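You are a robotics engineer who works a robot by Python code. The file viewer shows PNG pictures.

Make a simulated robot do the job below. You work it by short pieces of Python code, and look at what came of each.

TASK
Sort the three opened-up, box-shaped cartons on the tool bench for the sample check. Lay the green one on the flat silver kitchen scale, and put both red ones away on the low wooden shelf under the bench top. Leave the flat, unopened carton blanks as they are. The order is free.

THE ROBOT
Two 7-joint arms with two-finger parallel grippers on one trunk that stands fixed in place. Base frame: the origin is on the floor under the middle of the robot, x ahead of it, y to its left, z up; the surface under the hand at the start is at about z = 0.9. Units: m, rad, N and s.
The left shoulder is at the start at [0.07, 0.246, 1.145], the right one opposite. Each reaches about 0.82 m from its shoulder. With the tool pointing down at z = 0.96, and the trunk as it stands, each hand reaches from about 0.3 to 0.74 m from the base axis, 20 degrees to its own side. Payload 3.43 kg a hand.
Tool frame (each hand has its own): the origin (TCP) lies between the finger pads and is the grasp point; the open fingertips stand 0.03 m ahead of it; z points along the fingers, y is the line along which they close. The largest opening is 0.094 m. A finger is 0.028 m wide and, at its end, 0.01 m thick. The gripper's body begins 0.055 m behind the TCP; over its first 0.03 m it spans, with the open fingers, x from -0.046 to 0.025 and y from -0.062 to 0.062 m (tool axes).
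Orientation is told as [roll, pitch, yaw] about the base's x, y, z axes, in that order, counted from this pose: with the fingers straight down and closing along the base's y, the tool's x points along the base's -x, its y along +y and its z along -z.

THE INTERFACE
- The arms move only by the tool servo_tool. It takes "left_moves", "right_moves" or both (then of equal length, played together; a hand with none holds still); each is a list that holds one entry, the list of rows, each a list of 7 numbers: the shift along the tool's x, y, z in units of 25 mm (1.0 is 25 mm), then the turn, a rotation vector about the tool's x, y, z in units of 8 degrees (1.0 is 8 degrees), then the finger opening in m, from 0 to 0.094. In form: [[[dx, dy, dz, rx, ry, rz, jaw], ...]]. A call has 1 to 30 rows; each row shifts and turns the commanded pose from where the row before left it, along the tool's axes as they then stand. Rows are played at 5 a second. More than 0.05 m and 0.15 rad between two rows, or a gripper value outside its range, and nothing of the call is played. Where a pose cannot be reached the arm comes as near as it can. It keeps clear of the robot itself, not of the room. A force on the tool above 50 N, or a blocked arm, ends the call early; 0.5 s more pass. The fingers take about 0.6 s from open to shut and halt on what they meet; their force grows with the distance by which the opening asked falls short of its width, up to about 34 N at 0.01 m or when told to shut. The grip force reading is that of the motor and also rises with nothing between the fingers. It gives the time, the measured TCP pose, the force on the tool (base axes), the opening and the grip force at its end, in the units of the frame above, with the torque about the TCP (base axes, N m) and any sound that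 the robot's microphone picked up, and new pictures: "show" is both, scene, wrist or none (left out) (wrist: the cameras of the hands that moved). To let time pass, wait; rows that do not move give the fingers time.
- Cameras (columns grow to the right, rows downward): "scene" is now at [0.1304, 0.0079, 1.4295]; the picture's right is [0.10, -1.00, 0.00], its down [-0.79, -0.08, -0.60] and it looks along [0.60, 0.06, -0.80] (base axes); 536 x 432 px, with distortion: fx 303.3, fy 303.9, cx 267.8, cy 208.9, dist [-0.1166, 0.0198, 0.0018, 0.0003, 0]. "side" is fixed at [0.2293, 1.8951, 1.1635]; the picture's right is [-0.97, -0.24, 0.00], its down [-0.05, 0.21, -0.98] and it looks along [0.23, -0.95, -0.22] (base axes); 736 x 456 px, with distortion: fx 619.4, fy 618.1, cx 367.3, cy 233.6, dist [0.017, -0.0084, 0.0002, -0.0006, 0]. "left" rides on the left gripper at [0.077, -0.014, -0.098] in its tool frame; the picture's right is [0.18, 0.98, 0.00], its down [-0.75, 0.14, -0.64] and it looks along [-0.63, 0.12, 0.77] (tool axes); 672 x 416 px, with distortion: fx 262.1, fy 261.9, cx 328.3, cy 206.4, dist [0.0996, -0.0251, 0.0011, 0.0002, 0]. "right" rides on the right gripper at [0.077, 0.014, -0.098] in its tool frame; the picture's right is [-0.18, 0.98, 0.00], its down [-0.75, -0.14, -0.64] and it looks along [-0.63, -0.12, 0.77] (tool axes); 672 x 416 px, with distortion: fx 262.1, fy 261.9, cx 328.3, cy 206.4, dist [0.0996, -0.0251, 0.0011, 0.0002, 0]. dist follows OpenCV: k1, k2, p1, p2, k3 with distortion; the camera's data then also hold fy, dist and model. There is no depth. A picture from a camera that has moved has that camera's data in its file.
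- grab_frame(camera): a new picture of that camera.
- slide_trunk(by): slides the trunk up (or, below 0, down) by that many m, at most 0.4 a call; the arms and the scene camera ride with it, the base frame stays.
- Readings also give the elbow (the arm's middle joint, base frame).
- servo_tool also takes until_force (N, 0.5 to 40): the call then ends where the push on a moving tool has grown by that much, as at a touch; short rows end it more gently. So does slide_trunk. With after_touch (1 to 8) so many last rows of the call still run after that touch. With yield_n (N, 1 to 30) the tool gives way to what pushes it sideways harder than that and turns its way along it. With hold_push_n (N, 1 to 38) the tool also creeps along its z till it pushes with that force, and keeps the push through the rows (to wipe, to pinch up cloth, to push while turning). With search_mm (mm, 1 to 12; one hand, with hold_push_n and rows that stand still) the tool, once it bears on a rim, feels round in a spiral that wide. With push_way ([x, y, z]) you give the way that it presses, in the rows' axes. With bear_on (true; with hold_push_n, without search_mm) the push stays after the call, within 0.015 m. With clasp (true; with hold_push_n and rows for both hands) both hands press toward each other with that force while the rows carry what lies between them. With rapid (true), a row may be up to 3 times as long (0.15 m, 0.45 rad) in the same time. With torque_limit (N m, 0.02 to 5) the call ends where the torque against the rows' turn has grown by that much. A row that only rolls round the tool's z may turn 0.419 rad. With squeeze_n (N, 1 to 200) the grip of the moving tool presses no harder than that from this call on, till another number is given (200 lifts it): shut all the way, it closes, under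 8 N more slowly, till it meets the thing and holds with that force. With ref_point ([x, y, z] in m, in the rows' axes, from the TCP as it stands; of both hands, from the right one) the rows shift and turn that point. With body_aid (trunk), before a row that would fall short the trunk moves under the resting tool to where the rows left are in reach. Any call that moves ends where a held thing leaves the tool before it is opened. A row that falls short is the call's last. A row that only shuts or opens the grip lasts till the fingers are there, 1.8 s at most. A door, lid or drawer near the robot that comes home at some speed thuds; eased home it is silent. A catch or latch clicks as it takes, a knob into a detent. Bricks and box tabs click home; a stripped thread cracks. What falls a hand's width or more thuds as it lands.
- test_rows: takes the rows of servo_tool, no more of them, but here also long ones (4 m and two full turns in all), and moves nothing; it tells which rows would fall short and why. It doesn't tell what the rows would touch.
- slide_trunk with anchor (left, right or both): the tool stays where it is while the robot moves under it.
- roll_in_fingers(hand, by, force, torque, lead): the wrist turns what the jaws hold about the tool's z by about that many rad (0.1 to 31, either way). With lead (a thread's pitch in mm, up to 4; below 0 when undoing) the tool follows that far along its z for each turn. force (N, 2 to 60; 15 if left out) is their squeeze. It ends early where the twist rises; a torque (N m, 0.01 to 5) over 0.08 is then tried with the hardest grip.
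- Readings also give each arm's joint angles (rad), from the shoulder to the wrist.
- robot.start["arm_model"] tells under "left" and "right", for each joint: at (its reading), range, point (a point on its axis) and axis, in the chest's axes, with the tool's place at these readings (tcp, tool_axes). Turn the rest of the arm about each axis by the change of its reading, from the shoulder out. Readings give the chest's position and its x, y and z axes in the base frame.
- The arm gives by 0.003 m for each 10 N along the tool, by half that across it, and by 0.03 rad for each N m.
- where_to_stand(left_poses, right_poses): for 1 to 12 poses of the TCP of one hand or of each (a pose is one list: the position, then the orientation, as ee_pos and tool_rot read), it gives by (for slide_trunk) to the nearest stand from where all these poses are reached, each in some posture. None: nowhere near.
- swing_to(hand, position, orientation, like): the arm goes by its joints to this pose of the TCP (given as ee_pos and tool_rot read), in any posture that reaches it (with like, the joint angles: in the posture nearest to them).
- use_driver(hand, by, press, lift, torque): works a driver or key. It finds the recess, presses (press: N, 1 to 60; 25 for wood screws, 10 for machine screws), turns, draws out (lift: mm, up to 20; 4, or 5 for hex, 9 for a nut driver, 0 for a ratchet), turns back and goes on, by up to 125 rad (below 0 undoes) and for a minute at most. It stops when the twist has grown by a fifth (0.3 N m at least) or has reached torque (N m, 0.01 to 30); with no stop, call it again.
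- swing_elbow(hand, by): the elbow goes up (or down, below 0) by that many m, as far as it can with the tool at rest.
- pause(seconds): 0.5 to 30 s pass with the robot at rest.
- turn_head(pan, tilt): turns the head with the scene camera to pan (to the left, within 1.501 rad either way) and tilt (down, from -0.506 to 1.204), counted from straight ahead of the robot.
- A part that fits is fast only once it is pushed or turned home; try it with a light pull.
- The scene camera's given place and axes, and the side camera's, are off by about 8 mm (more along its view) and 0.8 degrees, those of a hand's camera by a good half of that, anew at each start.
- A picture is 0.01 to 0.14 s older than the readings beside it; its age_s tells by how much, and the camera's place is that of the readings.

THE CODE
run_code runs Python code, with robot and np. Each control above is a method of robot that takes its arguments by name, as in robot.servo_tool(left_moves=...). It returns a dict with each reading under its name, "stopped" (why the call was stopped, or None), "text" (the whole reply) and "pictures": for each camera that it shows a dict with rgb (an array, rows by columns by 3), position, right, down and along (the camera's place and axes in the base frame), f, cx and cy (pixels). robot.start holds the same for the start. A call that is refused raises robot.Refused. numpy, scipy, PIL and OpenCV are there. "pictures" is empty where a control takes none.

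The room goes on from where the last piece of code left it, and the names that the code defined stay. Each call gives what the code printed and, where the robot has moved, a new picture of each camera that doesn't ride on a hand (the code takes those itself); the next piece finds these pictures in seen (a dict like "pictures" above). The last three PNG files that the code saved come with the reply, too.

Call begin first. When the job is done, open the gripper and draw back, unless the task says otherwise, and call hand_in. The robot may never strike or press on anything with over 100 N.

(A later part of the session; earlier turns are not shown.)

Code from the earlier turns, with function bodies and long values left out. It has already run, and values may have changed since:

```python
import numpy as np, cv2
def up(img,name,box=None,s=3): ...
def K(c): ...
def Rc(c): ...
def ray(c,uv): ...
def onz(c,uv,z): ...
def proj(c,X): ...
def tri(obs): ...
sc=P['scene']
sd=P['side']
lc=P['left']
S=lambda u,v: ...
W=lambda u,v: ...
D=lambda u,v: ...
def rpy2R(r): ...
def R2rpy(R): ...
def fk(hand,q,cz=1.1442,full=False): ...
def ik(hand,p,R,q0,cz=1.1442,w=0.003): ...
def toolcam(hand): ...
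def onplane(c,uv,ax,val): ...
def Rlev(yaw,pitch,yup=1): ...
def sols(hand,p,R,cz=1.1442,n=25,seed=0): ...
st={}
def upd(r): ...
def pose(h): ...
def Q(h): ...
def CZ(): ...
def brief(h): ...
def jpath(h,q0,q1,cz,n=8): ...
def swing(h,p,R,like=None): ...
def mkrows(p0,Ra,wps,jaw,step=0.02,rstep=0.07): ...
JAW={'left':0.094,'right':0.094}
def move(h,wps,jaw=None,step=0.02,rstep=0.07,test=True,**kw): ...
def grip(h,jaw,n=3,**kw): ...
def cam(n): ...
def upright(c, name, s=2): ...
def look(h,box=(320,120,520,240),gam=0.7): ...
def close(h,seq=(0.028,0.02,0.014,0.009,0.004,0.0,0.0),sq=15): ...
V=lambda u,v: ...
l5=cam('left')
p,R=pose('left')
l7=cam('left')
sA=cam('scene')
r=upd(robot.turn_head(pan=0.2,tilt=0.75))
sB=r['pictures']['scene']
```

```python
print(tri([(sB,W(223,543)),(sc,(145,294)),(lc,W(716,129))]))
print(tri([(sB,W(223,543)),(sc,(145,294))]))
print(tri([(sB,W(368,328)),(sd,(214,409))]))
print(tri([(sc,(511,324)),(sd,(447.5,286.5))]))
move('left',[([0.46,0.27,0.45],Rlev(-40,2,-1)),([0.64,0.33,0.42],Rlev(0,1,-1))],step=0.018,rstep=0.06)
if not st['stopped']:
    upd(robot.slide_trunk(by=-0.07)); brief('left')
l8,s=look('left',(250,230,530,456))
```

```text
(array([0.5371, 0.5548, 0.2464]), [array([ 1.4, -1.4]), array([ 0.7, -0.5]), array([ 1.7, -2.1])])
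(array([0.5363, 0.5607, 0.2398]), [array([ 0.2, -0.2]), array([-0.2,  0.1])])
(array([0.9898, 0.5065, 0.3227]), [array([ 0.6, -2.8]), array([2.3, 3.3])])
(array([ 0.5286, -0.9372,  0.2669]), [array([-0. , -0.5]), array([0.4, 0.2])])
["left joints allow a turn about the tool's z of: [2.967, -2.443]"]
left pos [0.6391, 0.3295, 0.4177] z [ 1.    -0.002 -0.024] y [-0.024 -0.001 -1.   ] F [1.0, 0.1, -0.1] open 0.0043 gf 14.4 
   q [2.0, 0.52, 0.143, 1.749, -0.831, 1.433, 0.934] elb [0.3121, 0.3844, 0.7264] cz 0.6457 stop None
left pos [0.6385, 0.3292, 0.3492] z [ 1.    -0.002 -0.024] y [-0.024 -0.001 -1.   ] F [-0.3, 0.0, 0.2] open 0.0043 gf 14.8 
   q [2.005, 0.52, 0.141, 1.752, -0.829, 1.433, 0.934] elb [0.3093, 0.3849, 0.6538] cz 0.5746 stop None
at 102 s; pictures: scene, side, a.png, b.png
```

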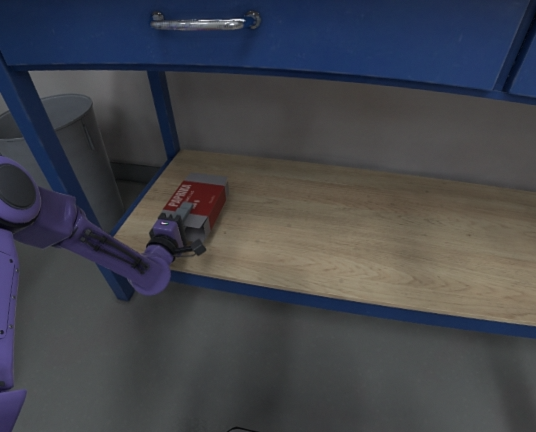

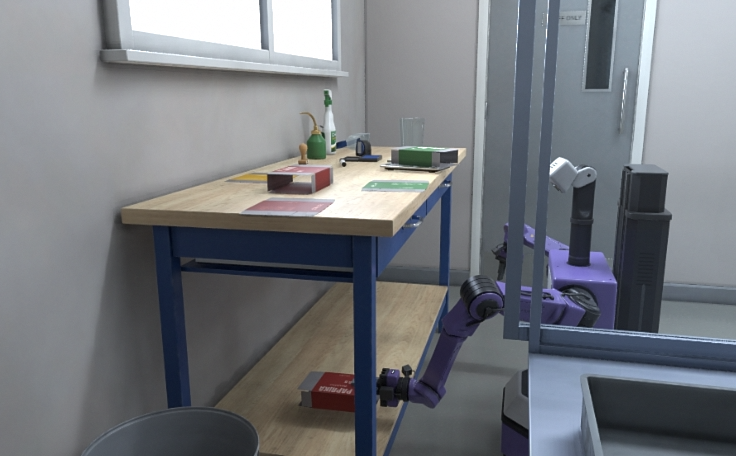

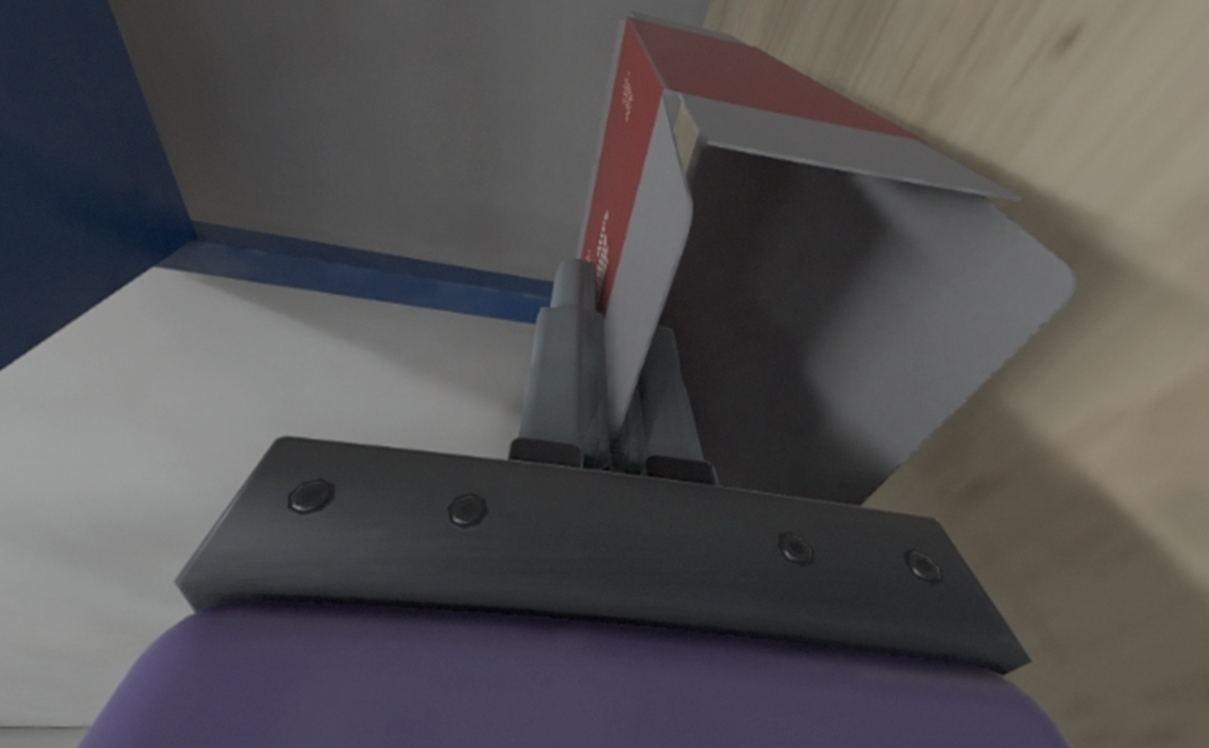

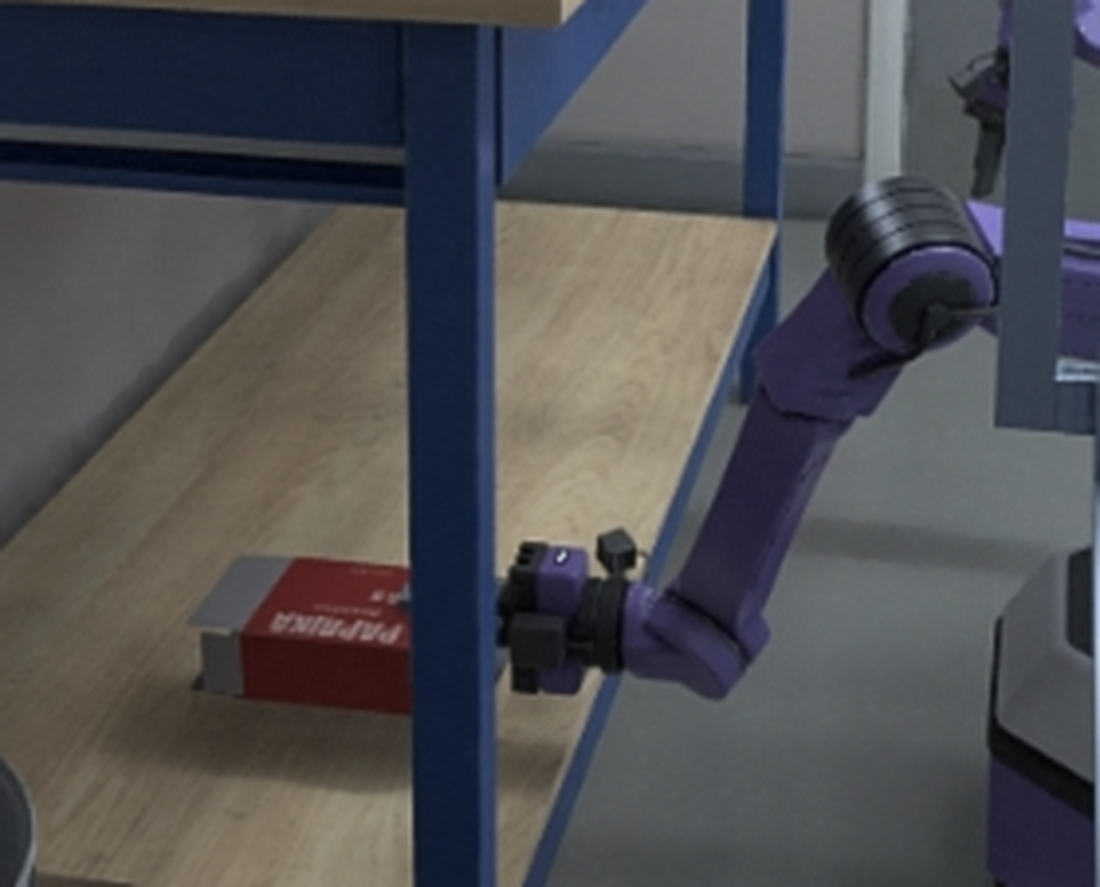

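```python
move('left',[([0.655,0.33,0.335],Rlev(0,1.2,-1))],step=0.008)
move('left',[([0.655,0.33,0.288],Rlev(0,1.2,-1))],step=0.0017,until_force=2.5)
r=upd(robot.pause(seconds=0.6));brief('left')
l9,s=look('left',(250,300,480,456))
```

```text
["left joints allow a turn about the tool's z of: [4.712, -2.443]"]
left pos [0.6542, 0.33, 0.3355] z [ 1.    -0.002 -0.024] y [-0.024 -0.001 -1.   ] F [-0.7, 0.0, -0.1] open 0.0043 gf 14.3 
   q [1.932, 0.497, 0.171, 1.655, -0.815, 1.401, 0.967] elb [0.3208, 0.3785, 0.6389] cz 0.5748 stop None
["left joints allow a turn about the tool's z of: [4.712, -2.269]", "stopped in row 24 (left hand): the force on the tool changed by as much as was asked; the commanded pose now lies on the row's line, as far along as the tool got"]
left pos [0.6568, 0.331, 0.2978] z [ 1.    -0.003 -0.009] y [-0.009  0.001 -1.   ] F [-0.2, 0.1, 2.3] open 0.0043 gf 14.6 
   q [1.791, 0.464, 0.195, 1.538, -0.841, 1.457, 0.981] elb [0.3299, 0.3689, 0.6053] cz 0.5747 stop stopped in row 24 (left hand): the force on the tool changed by as much as was asked; the commanded pose now lies on the row's line, as far along as the tool got
left pos [0.6568, 0.3311, 0.2978] z [ 1.    -0.003 -0.009] y [-0.009  0.001 -1.   ] F [-0.5, 0.0, 1.6] open 0.0043 gf 14.8 
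   q [1.791, 0.464, 0.195, 1.538, -0.843, 1.457, 0.981] elb [0.3299, 0.3689, 0.6053] cz 0.5748 stop None
at 109 s; pictures: scene, side, a.png, b.png
```

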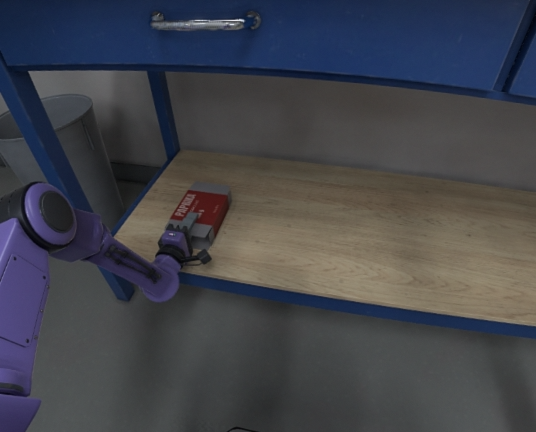

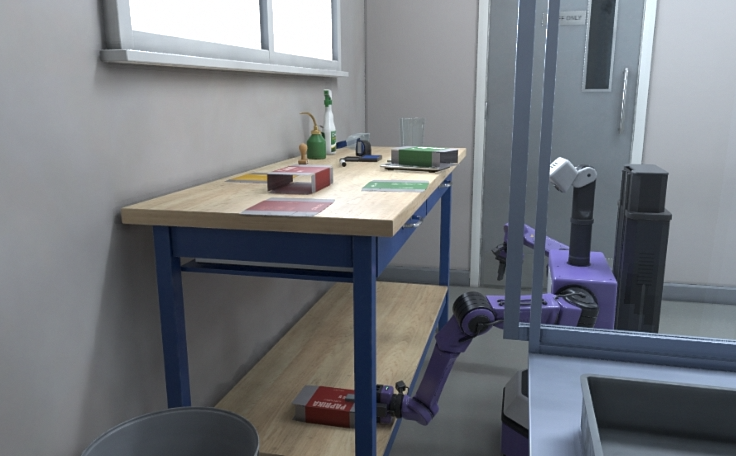

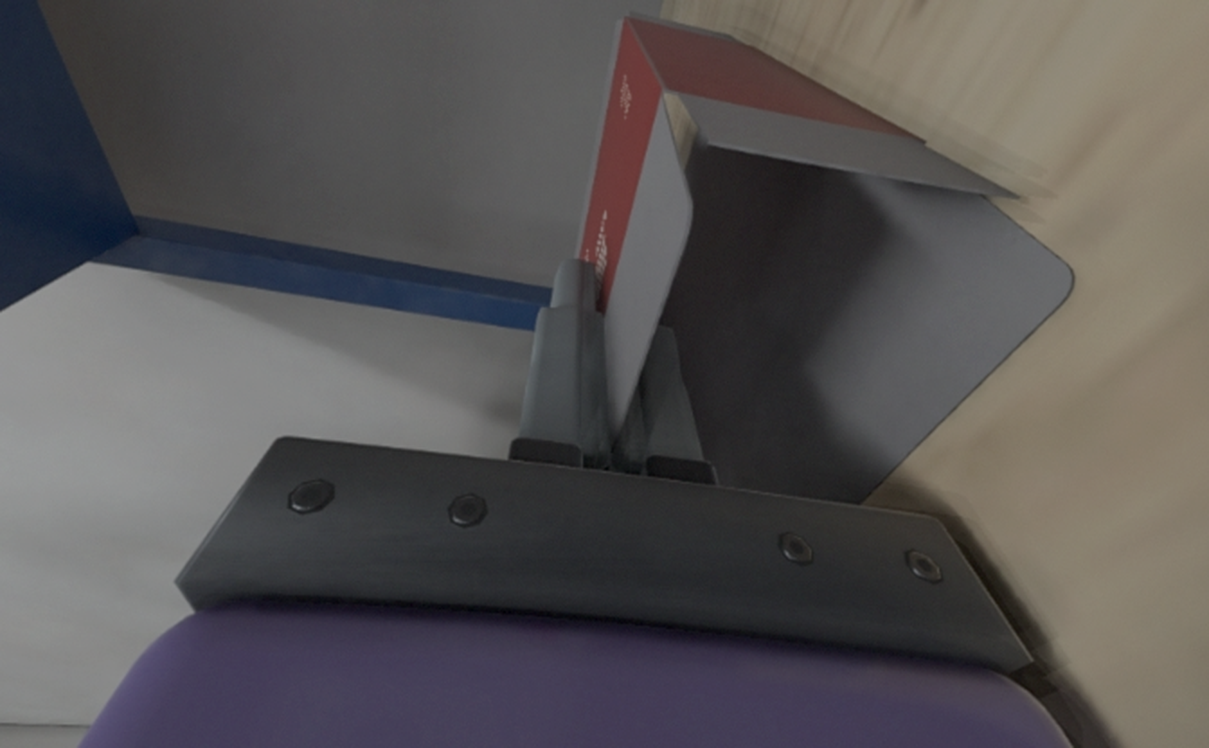

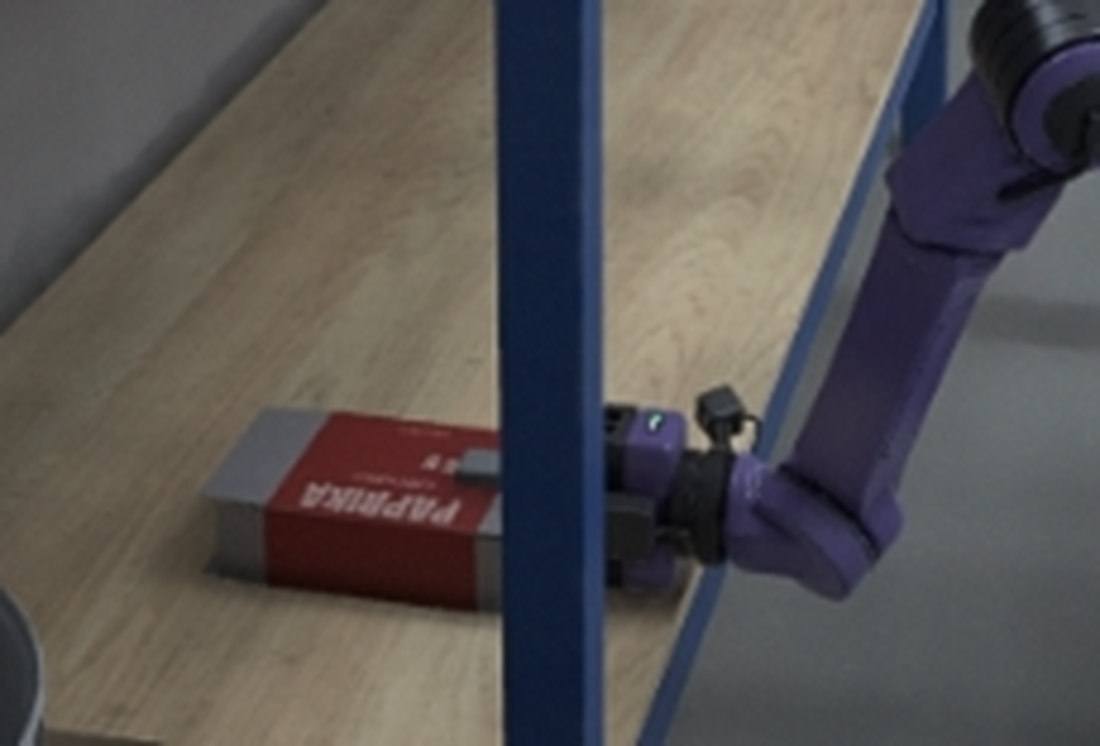

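```python
def release(h,to=0.034):
    JAW[h]=to
    upd(robot.servo_tool(**{h+'_moves':[[[0,0,0,0,0,0,j] for j in (0.008,0.016,0.025,to,to)]]})); brief(h); print([l for l in st['text'].split('\n') if 'heard' in l])
release('left')
move('left',[([0.645,0.331,0.302],None),([0.555,0.331,0.303],None)],step=0.008)
l10,s=look('left',(250,300,480,456))
```

```text
left pos [0.6552, 0.3312, 0.2974] z [ 1.    -0.002 -0.015] y [-0.015  0.    -1.   ] F [0.4, 0.2, 0.1] open 0.0344 gf 0.1 
   q [1.796, 0.468, 0.194, 1.543, -0.84, 1.447, 0.986] elb [0.331, 0.3725, 0.6059] cz 0.5748 stop None
[]
["left joints allow a turn about the tool's z of: [4.538, -2.443]"]
left pos [0.5568, 0.3305, 0.3039] z [ 1.    -0.002 -0.015] y [-0.015  0.    -1.   ] F [-0.4, -0.9, -0.2] open 0.0344 gf 0.1 
   q [1.918, 0.539, 0.068, 1.918, -1.031, 1.784, 0.784] elb [0.3162, 0.3932, 0.6313] cz 0.5748 stop None
at 114 s; pictures: scene, side, a.png, b.png
```

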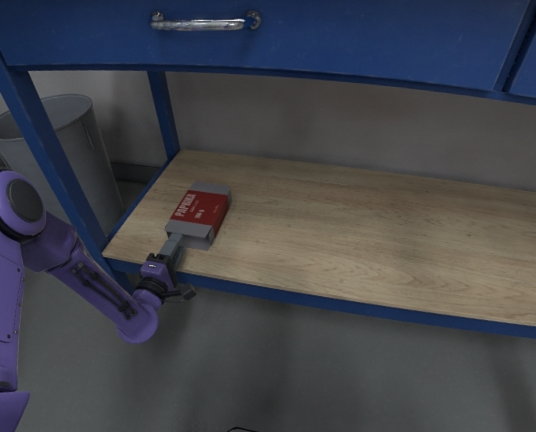

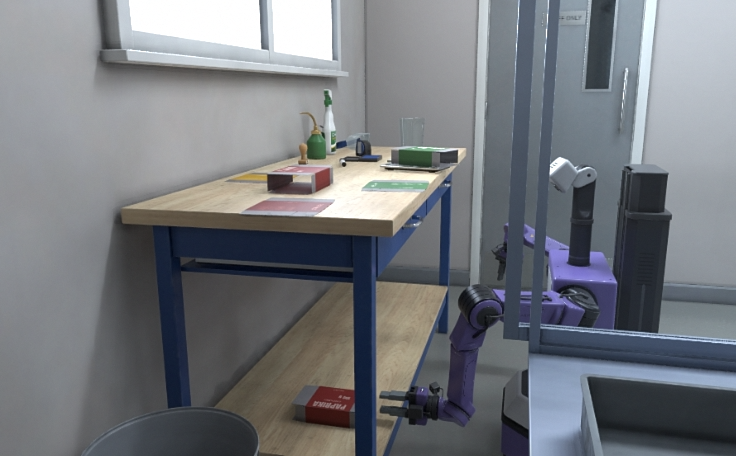

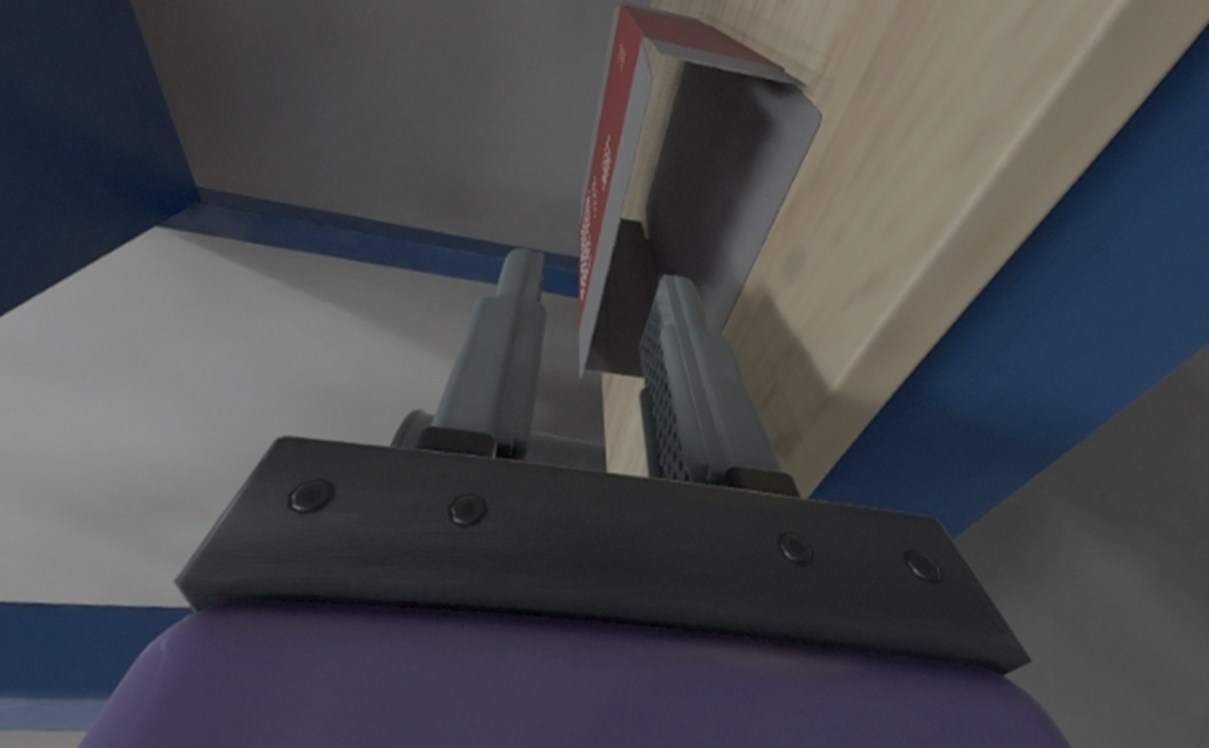

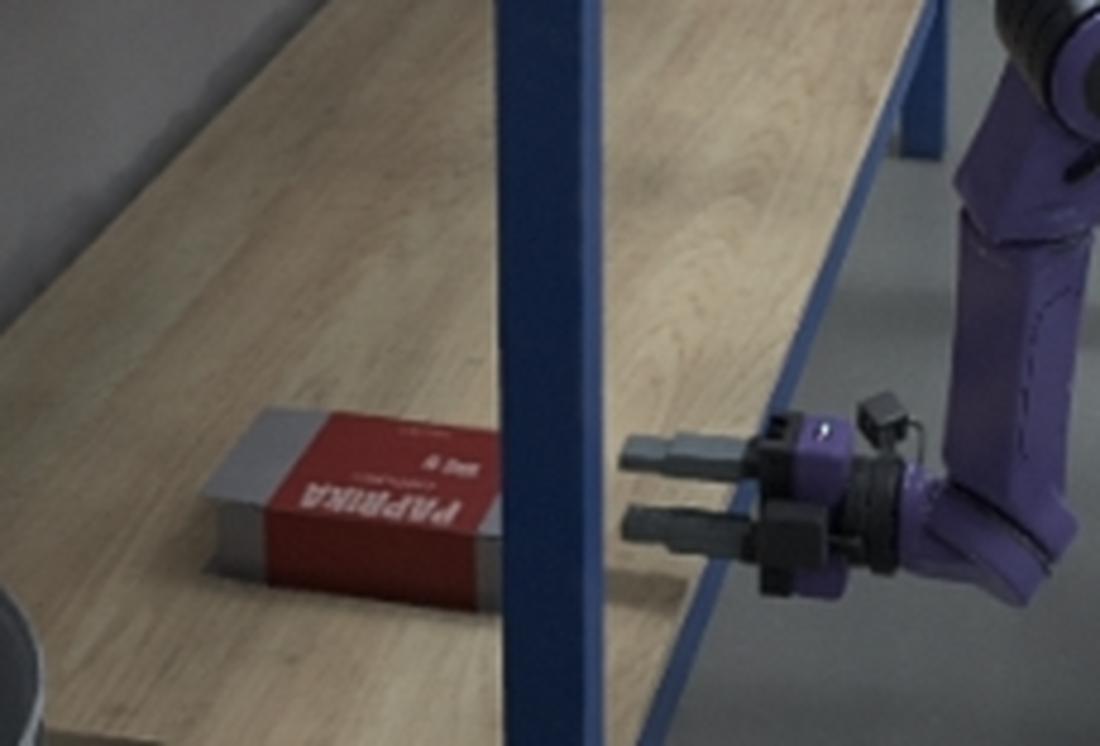

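```python
move('left',[([0.55,0.331,0.38],None)],step=0.02)
upd(robot.slide_trunk(by=0.07)); brief('left')
r=move('left',[([0.45,0.28,0.45],Rlev(-35,2,-1)),([0.33,0.24,0.46],Rlev(-68,2,-1))],step=0.025,rstep=0.08)
if r is not None and not st['stopped'] and pose('left')[0][0]<0.34:
    upd(robot.slide_trunk(by=0.25)); brief('left')
    if not st['stopped']: upd(robot.slide_trunk(by=0.28)); brief('left')
r=upd(robot.turn_head(pan=0.3,tilt=0.7)); sC=r['pictures']['scene']
up(sC['rgb'],'a.png',(150,110,370,250),5)
```

```text
["left joints allow a turn about the tool's z of: [2.793, -2.618]"]
left pos [0.5512, 0.3303, 0.3798] z [ 1.    -0.002 -0.017] y [-0.017  0.    -1.   ] F [0.5, 0.4, 0.6] open 0.0344 gf 0.0 
   q [2.232, 0.569, -0.037, 2.122, -0.974, 1.669, 0.803] elb [0.279, 0.4005, 0.7005] cz 0.5748 stop None
left pos [0.5505, 0.3316, 0.4482] z [ 1.    -0.002 -0.015] y [-0.015  0.    -1.   ] F [1.7, -0.4, -0.3] open 0.0344 gf 0.1 
   q [2.231, 0.567, -0.037, 2.122, -0.972, 1.672, 0.805] elb [0.2797, 0.4013, 0.7716] cz 0.6455 stop None
["left joints allow a turn about the tool's z of: [4.538, -2.793]"]
left pos [0.3293, 0.2397, 0.462] z [ 0.376 -0.926 -0.041] y [-0.016  0.037 -0.999] F [1.1, -0.7, -0.4] open 0.0344 gf 0.0 
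   q [2.433, 0.588, -0.518, 2.313, -2.494, 1.772, 0.984] elb [0.2419, 0.4206, 0.8038] cz 0.6452 stop None
left pos [0.3293, 0.2396, 0.7124] z [ 0.376 -0.926 -0.041] y [-0.016  0.037 -0.999] F [0.4, 0.3, 0.4] open 0.0344 gf 0.0 
   q [2.44, 0.59, -0.518, 2.316, -2.492, 1.765, 0.99] elb [0.2419, 0.4168, 1.0537] cz 0.8936 stop None
left pos [0.3302, 0.2397, 0.9913] z [ 0.376 -0.926 -0.041] y [-0.016  0.037 -0.999] F [-0.3, -0.1, 0.1] open 0.0344 gf 0.1 
   q [2.438, 0.59, -0.518, 2.316, -2.492, 1.766, 0.99] elb [0.2405, 0.4211, 1.3333] cz 1.1735 stop None
at 129 s; pictures: scene, side, a.png
```

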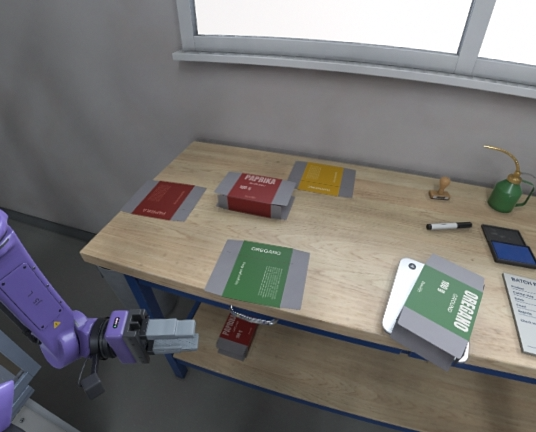

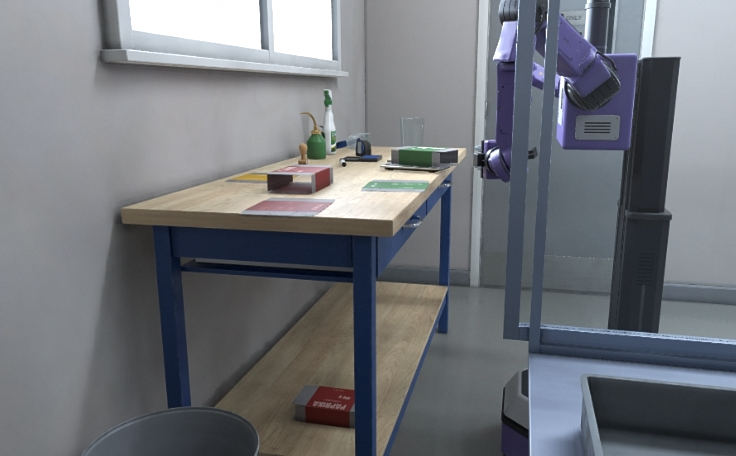

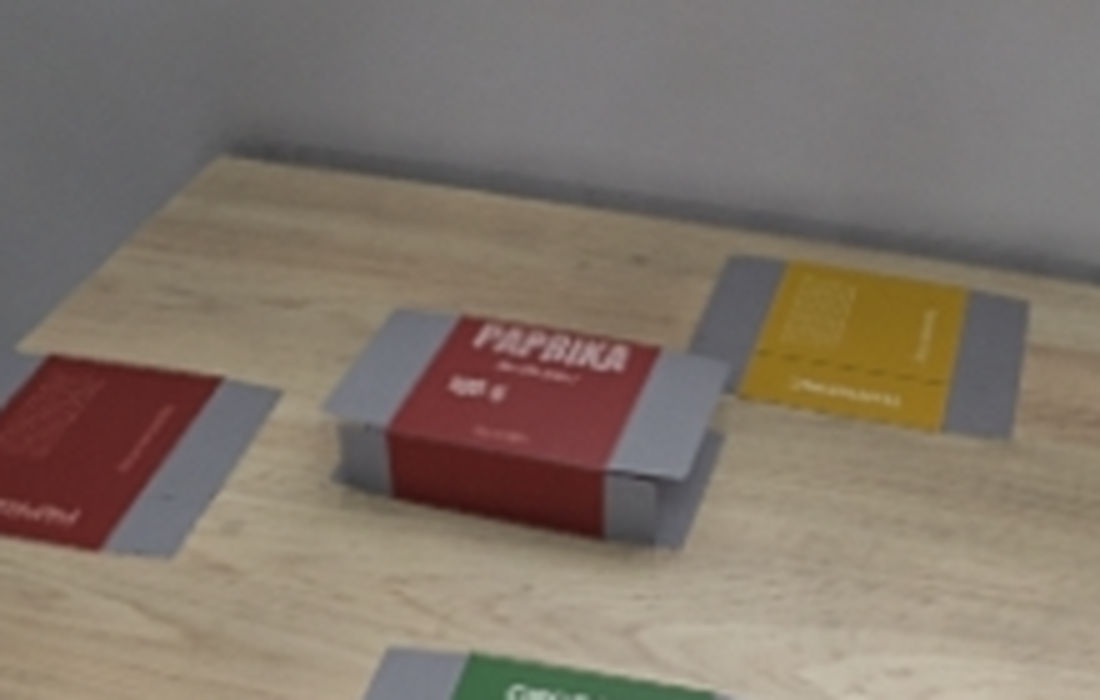

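```python
move('left',[([0.36,0.24,1.06],Rlev(-60,5,-1)),([0.52,0.2,1.09],Rlev(-15,10,-1)),([0.66,0.16,1.08],Rlev(15,18,-1))],step=0.025,rstep=0.08)
m1=cam('left')
move('left',[([0.68,0.12,1.01],Rlev(25,10,-1))],step=0.02,rstep=0.06)
m2=cam('left')
up(m1['rgb'],'a.png',None,2); up(m2['rgb'],'b.png',None,2)
```

```text
TEST: left hand would fall short: row 8, 10 (row 8: joint 4 at its end (1 is at the shoulder); short by 0.016 m and 0.087 rad; another posture of the arm reaches the last pose; with body_aid the robot looks for a place from which the rows are in reach)
["left joints allow a turn about the tool's z of: [1.92, -3.665]"]
left pos [0.6798, 0.1181, 1.0108] z [ 0.893  0.412 -0.18 ] y [-0.16  -0.082 -0.984] F [0.0, 0.0, -0.2] open 0.0344 gf 0.1 
   q [1.995, -0.012, 0.595, 1.477, 0.283, 1.541, 0.339] elb [0.3435, 0.2275, 1.2728] cz 1.1736 stop None
at 135 s; pictures: scene, side, a.png, b.png
```

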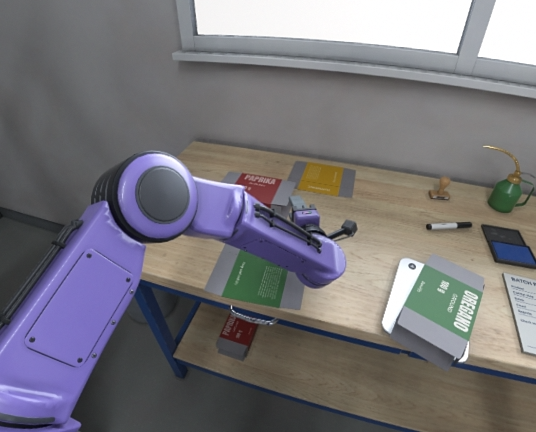

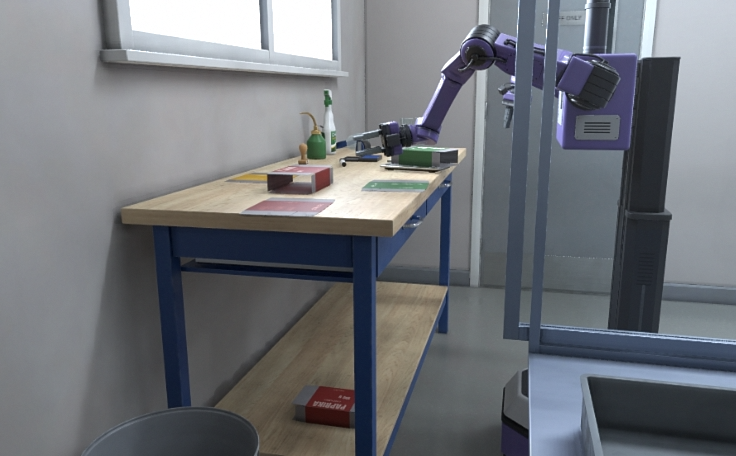

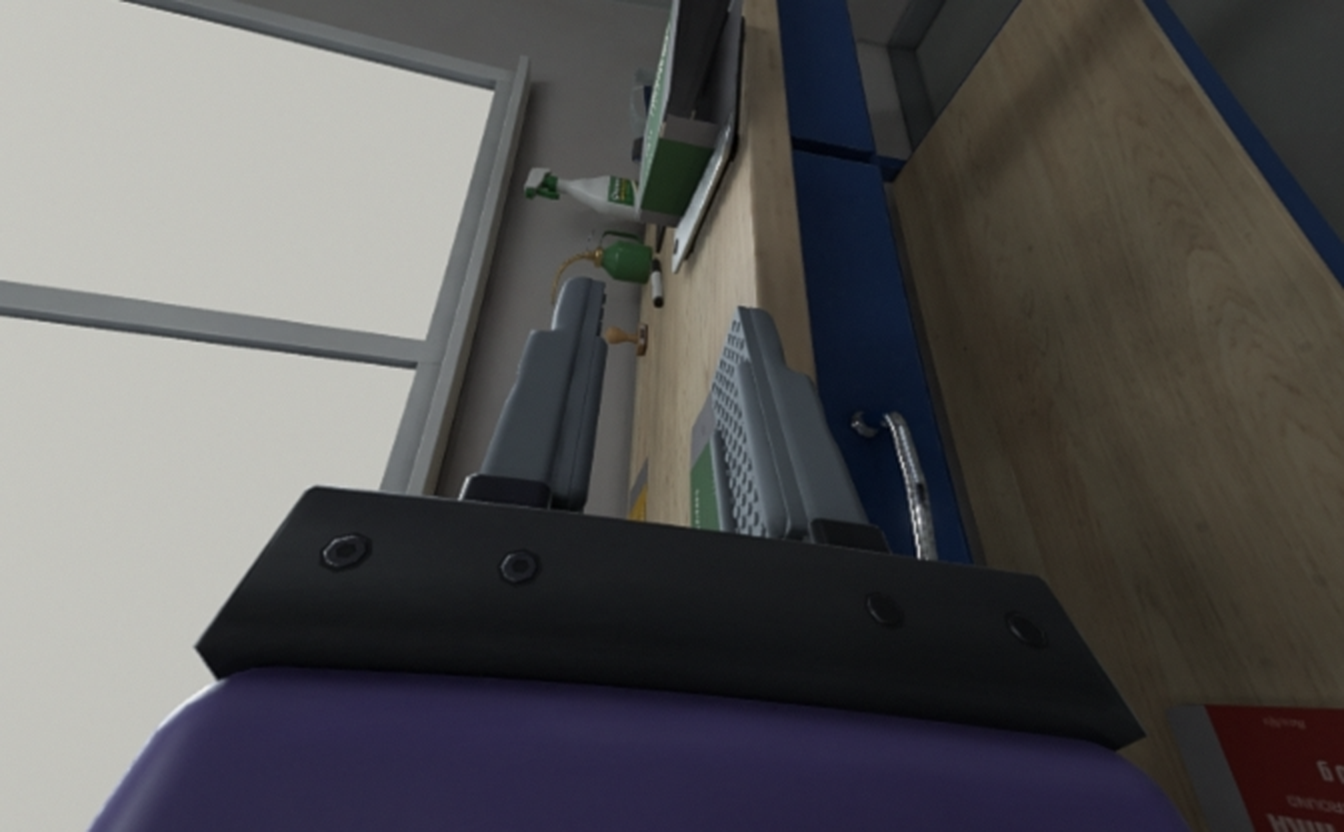

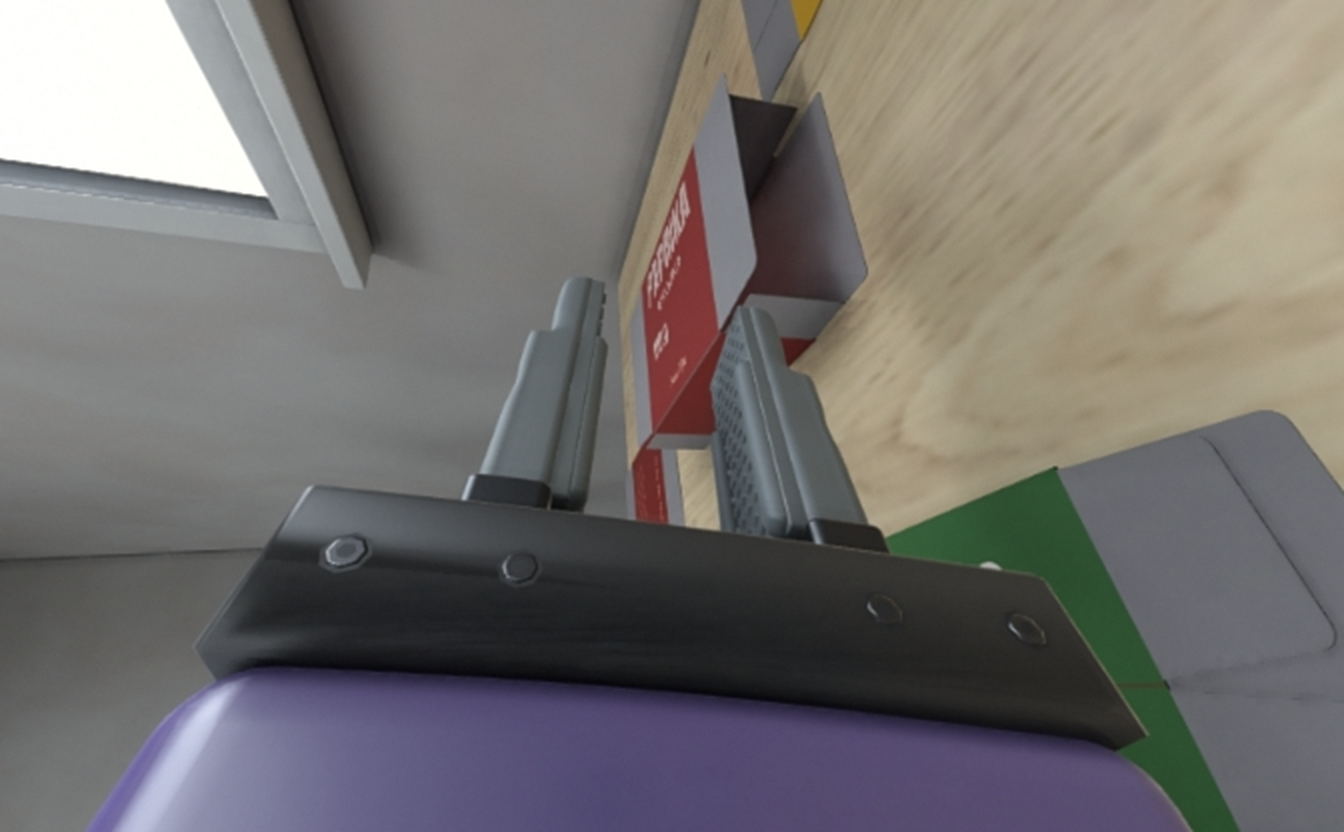

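```python
_move=move
def move(*a,**k):
    r=_move(*a,**k)
    if r is None: raise RuntimeError('not in reach')
    return r
move('left',[([0.73,0.14,1.10],Rlev(25,25,-1))],step=0.02,rstep=0.06)
m3=cam('left'); up(m3['rgb'],'a.png',(300,0,600,300),4); up(m2['rgb'],'b.png',(250,0,550,300),4)
```

```text
["left joints allow a turn about the tool's z of: [3.142, -4.189]"]
left pos [0.7292, 0.1395, 1.1011] z [ 0.821  0.388 -0.419] y [-0.378 -0.18  -0.908] F [-0.3, -0.1, 0.3] open 0.0344 gf 0.0 
   q [2.086, 0.152, 0.792, 1.297, 0.674, 1.285, -0.091] elb [0.3303, 0.2717, 1.2972] cz 1.1735 stop None
at 137 s; pictures: scene, side, a.png, b.png
```

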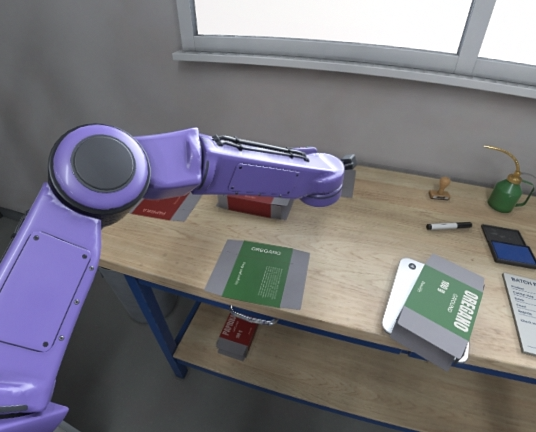

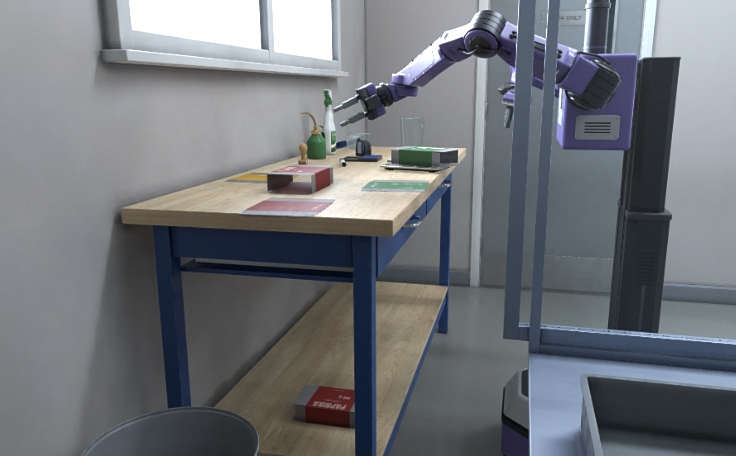

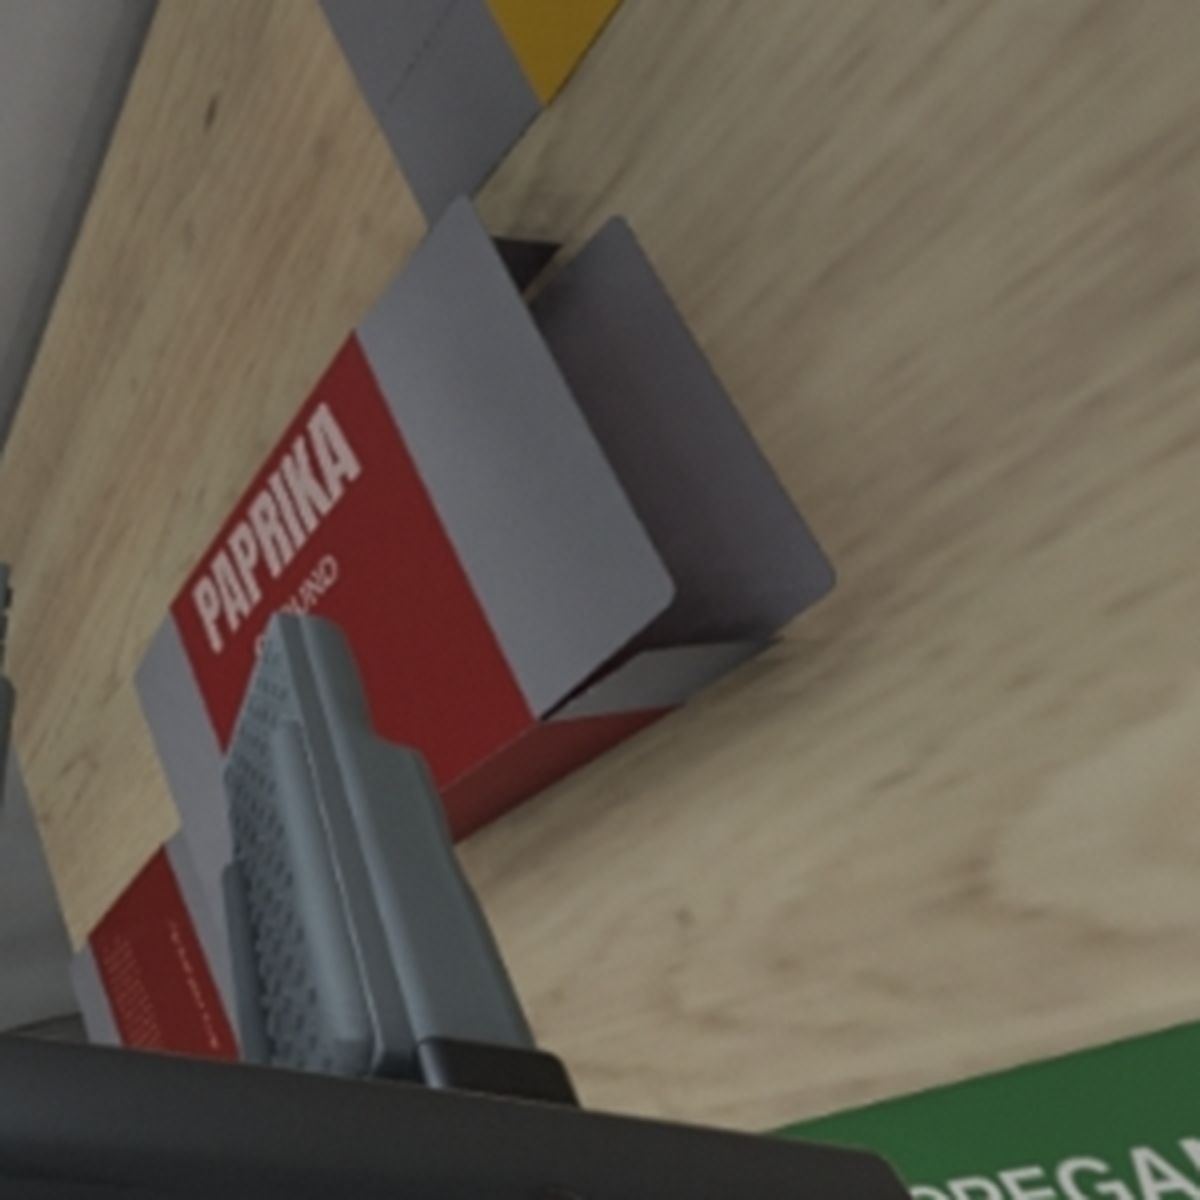

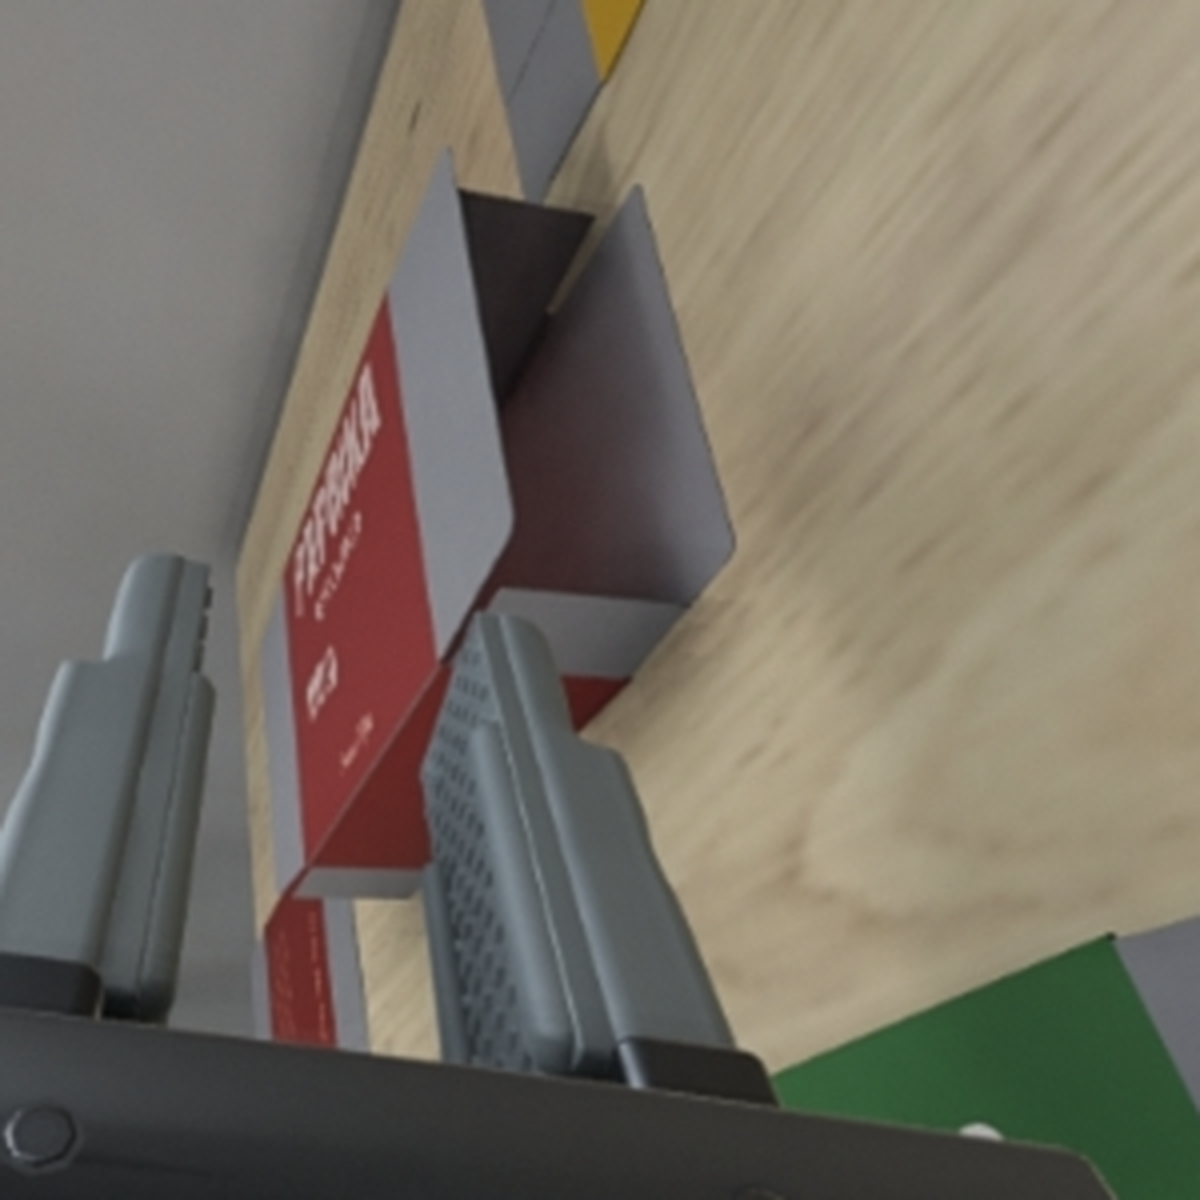

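```python
A=lambda u,v:(u/4+300-.5,v/4-.5); B=lambda u,v:(u/4+250-.5,v/4-.5)
for nm,a,b in [('hinge near',(539,720),(440,663)),('hinge far',(355,331),(388,291)),('flap near',(679,597),(515,530)),('flap far',(464,192),(449,142)),('left far',(170,606),(286,570)),('dust top',(640,648),(497,589)),('dust bot',(779,641),(689,606)),('bflap near',(840,584),(738,553))]:
    print(nm,tri([(m3,A(*a)),(m2,B(*b))]))
print('left near',onz(m2,B(304,866),0.951))
for cz in (1.0,1.05,1.1):
  for yaw in (30,35,40,45,50):
    for p in ([0.805,0.195,0.965],):
        q,e=ik('left',np.array(p),Rlev(yaw,4,-1),Q('left'),cz); print(cz,yaw,q.round(2),round(e,4),fk('left',q,cz,True)[2][3].round(3))
```

```text
hinge near (array([0.7604, 0.2055, 0.9501]), [array([-0.1,  0.2]), array([ 0.1, -0.2])])
hinge far (array([0.8839, 0.2063, 0.9495]), [array([-0.2,  0.5]), array([ 0.1, -0.5])])
flap near (array([0.7649, 0.1628, 0.9494]), [array([-0.2,  0.4]), array([ 0.1, -0.4])])
flap far (array([0.8798, 0.1626, 0.949 ]), [array([-0.1,  0.1]), array([ 0. , -0.1])])
left far (array([0.8858, 0.3349, 0.9498]), [array([ 0.1, -0.3]), array([-0.1,  0.3])])
dust top (array([0.7612, 0.1766, 0.9477]), [array([-0.3,  0.7]), array([ 0.3, -0.7])])
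dust bot (array([0.7605, 0.1774, 0.9013]), [array([ 0.1, -0.3]), array([-0.2,  0.3])])
bflap near (array([0.7651, 0.1633, 0.8972]), [array([-0.2,  0.3]), array([ 0.1, -0.3])])
left near [0.7615 0.3383 0.951 ]
1.0 30 [1.92 0.03 0.65 0.88 0.43 1.22 0.05] 0.0 [0.351 0.238 1.076]
1.0 35 [ 1.87 -0.03  0.64  0.76  0.49  1.28 -0.03] 0.0001 [0.353 0.219 1.062]
1.0 40 [ 1.79 -0.11  0.63  0.58  0.54  1.34 -0.13] 0.0002 [0.354 0.198 1.04 ]
1.0 45 [ 1.64 -0.22  0.66  0.23  0.57  1.34 -0.28] 0.0025 [0.349 0.164 0.995]
1.0 50 [ 1.62 -0.24  0.64  0.2   0.56  1.42 -0.32] 0.0153 [0.347 0.159 0.991]
1.05 30 [1.82 0.01 0.62 0.84 0.38 1.22 0.13] 0.0001 [0.356 0.232 1.099]
1.05 35 [ 1.77 -0.06  0.61  0.71  0.44  1.28  0.05] 0.0001 [0.357 0.213 1.083]
1.05 40 [ 1.68 -0.13  0.61  0.51  0.5   1.32 -0.06] 0.0002 [0.356 0.191 1.058]
1.05 45 [ 1.55 -0.23  0.63  0.21  0.54  1.33 -0.2 ] 0.0056 [0.347 0.163 1.019]
1.05 50 [ 1.54 -0.24  0.61  0.2   0.54  1.42 -0.23] 0.0184 [0.346 0.159 1.018]
1.1 30 [ 1.71 -0.02  0.59  0.76  0.34  1.21  0.2 ] 0.0001 [0.359 0.223 1.115]
1.1 35 [ 1.64 -0.09  0.59  0.6   0.41  1.26  0.1 ] 0.0001 [0.358 0.204 1.095]
1.1 40 [ 1.5  -0.19  0.6   0.3   0.48  1.26 -0.04] 0.0008 [0.348 0.175 1.057]
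1.1 45 [ 1.46 -0.23  0.63  0.2   0.48  1.32 -0.11] 0.0123 [0.343 0.164 1.046]
1.1 50 [ 1.46 -0.24  0.66  0.19  0.44  1.41 -0.15] 0.0249 [0.343 0.161 1.046]
at 137 s; pictures: none, as the robot has not moved
```

```python
ps=np.radians(36);u=np.array([np.cos(ps),np.sin(ps),0]); G=np.array([0.804,0.182,0.957]); RG=Rlev(36,3,-1)
pre=G-0.095*u
move('left',[(pre+[0,0,0.125],RG)],jaw=0.036,step=0.02,rstep=0.06)
upd(robot.slide_trunk(by=-0.09)); brief('left')
move('left',[(pre+[0,0,0.002],RG)],step=0.005,until_force=6)
m4,s=look('left',(240,120,480,240))
```

```text
["left joints allow a turn about the tool's z of: [2.269, -3.665]"]
left pos [0.728, 0.1273, 1.0815] z [ 0.813  0.58  -0.055] y [-0.045 -0.032 -0.998] F [0.3, 0.2, 0.1] open 0.0364 gf 0.0 
   q [1.97, -0.133, 0.56, 1.136, 0.429, 1.597, 0.136] elb [0.3399, 0.1922, 1.2594] cz 1.1735 stop None
left pos [0.7279, 0.1261, 0.9919] z [ 0.812  0.581 -0.055] y [-0.044 -0.033 -0.998] F [0.1, 0.3, 0.4] open 0.0364 gf 0.1 
   q [1.963, -0.133, 0.56, 1.131, 0.421, 1.602, 0.136] elb [0.3449, 0.1911, 1.1706] cz 1.0877 stop None
["left joints allow a turn about the tool's z of: [2.269, -3.491]"]
left pos [0.7263, 0.1269, 0.9574] z [ 0.807  0.588 -0.055] y [-0.044 -0.032 -0.998] F [-0.1, -0.4, -0.7] open 0.0364 gf 0.1 
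   q [1.885, -0.157, 0.532, 1.089, 0.4, 1.616, 0.173] elb [0.3491, 0.1861, 1.1515] cz 1.088 stop None
at 142 s; pictures: scene, side, a.png, b.png
```

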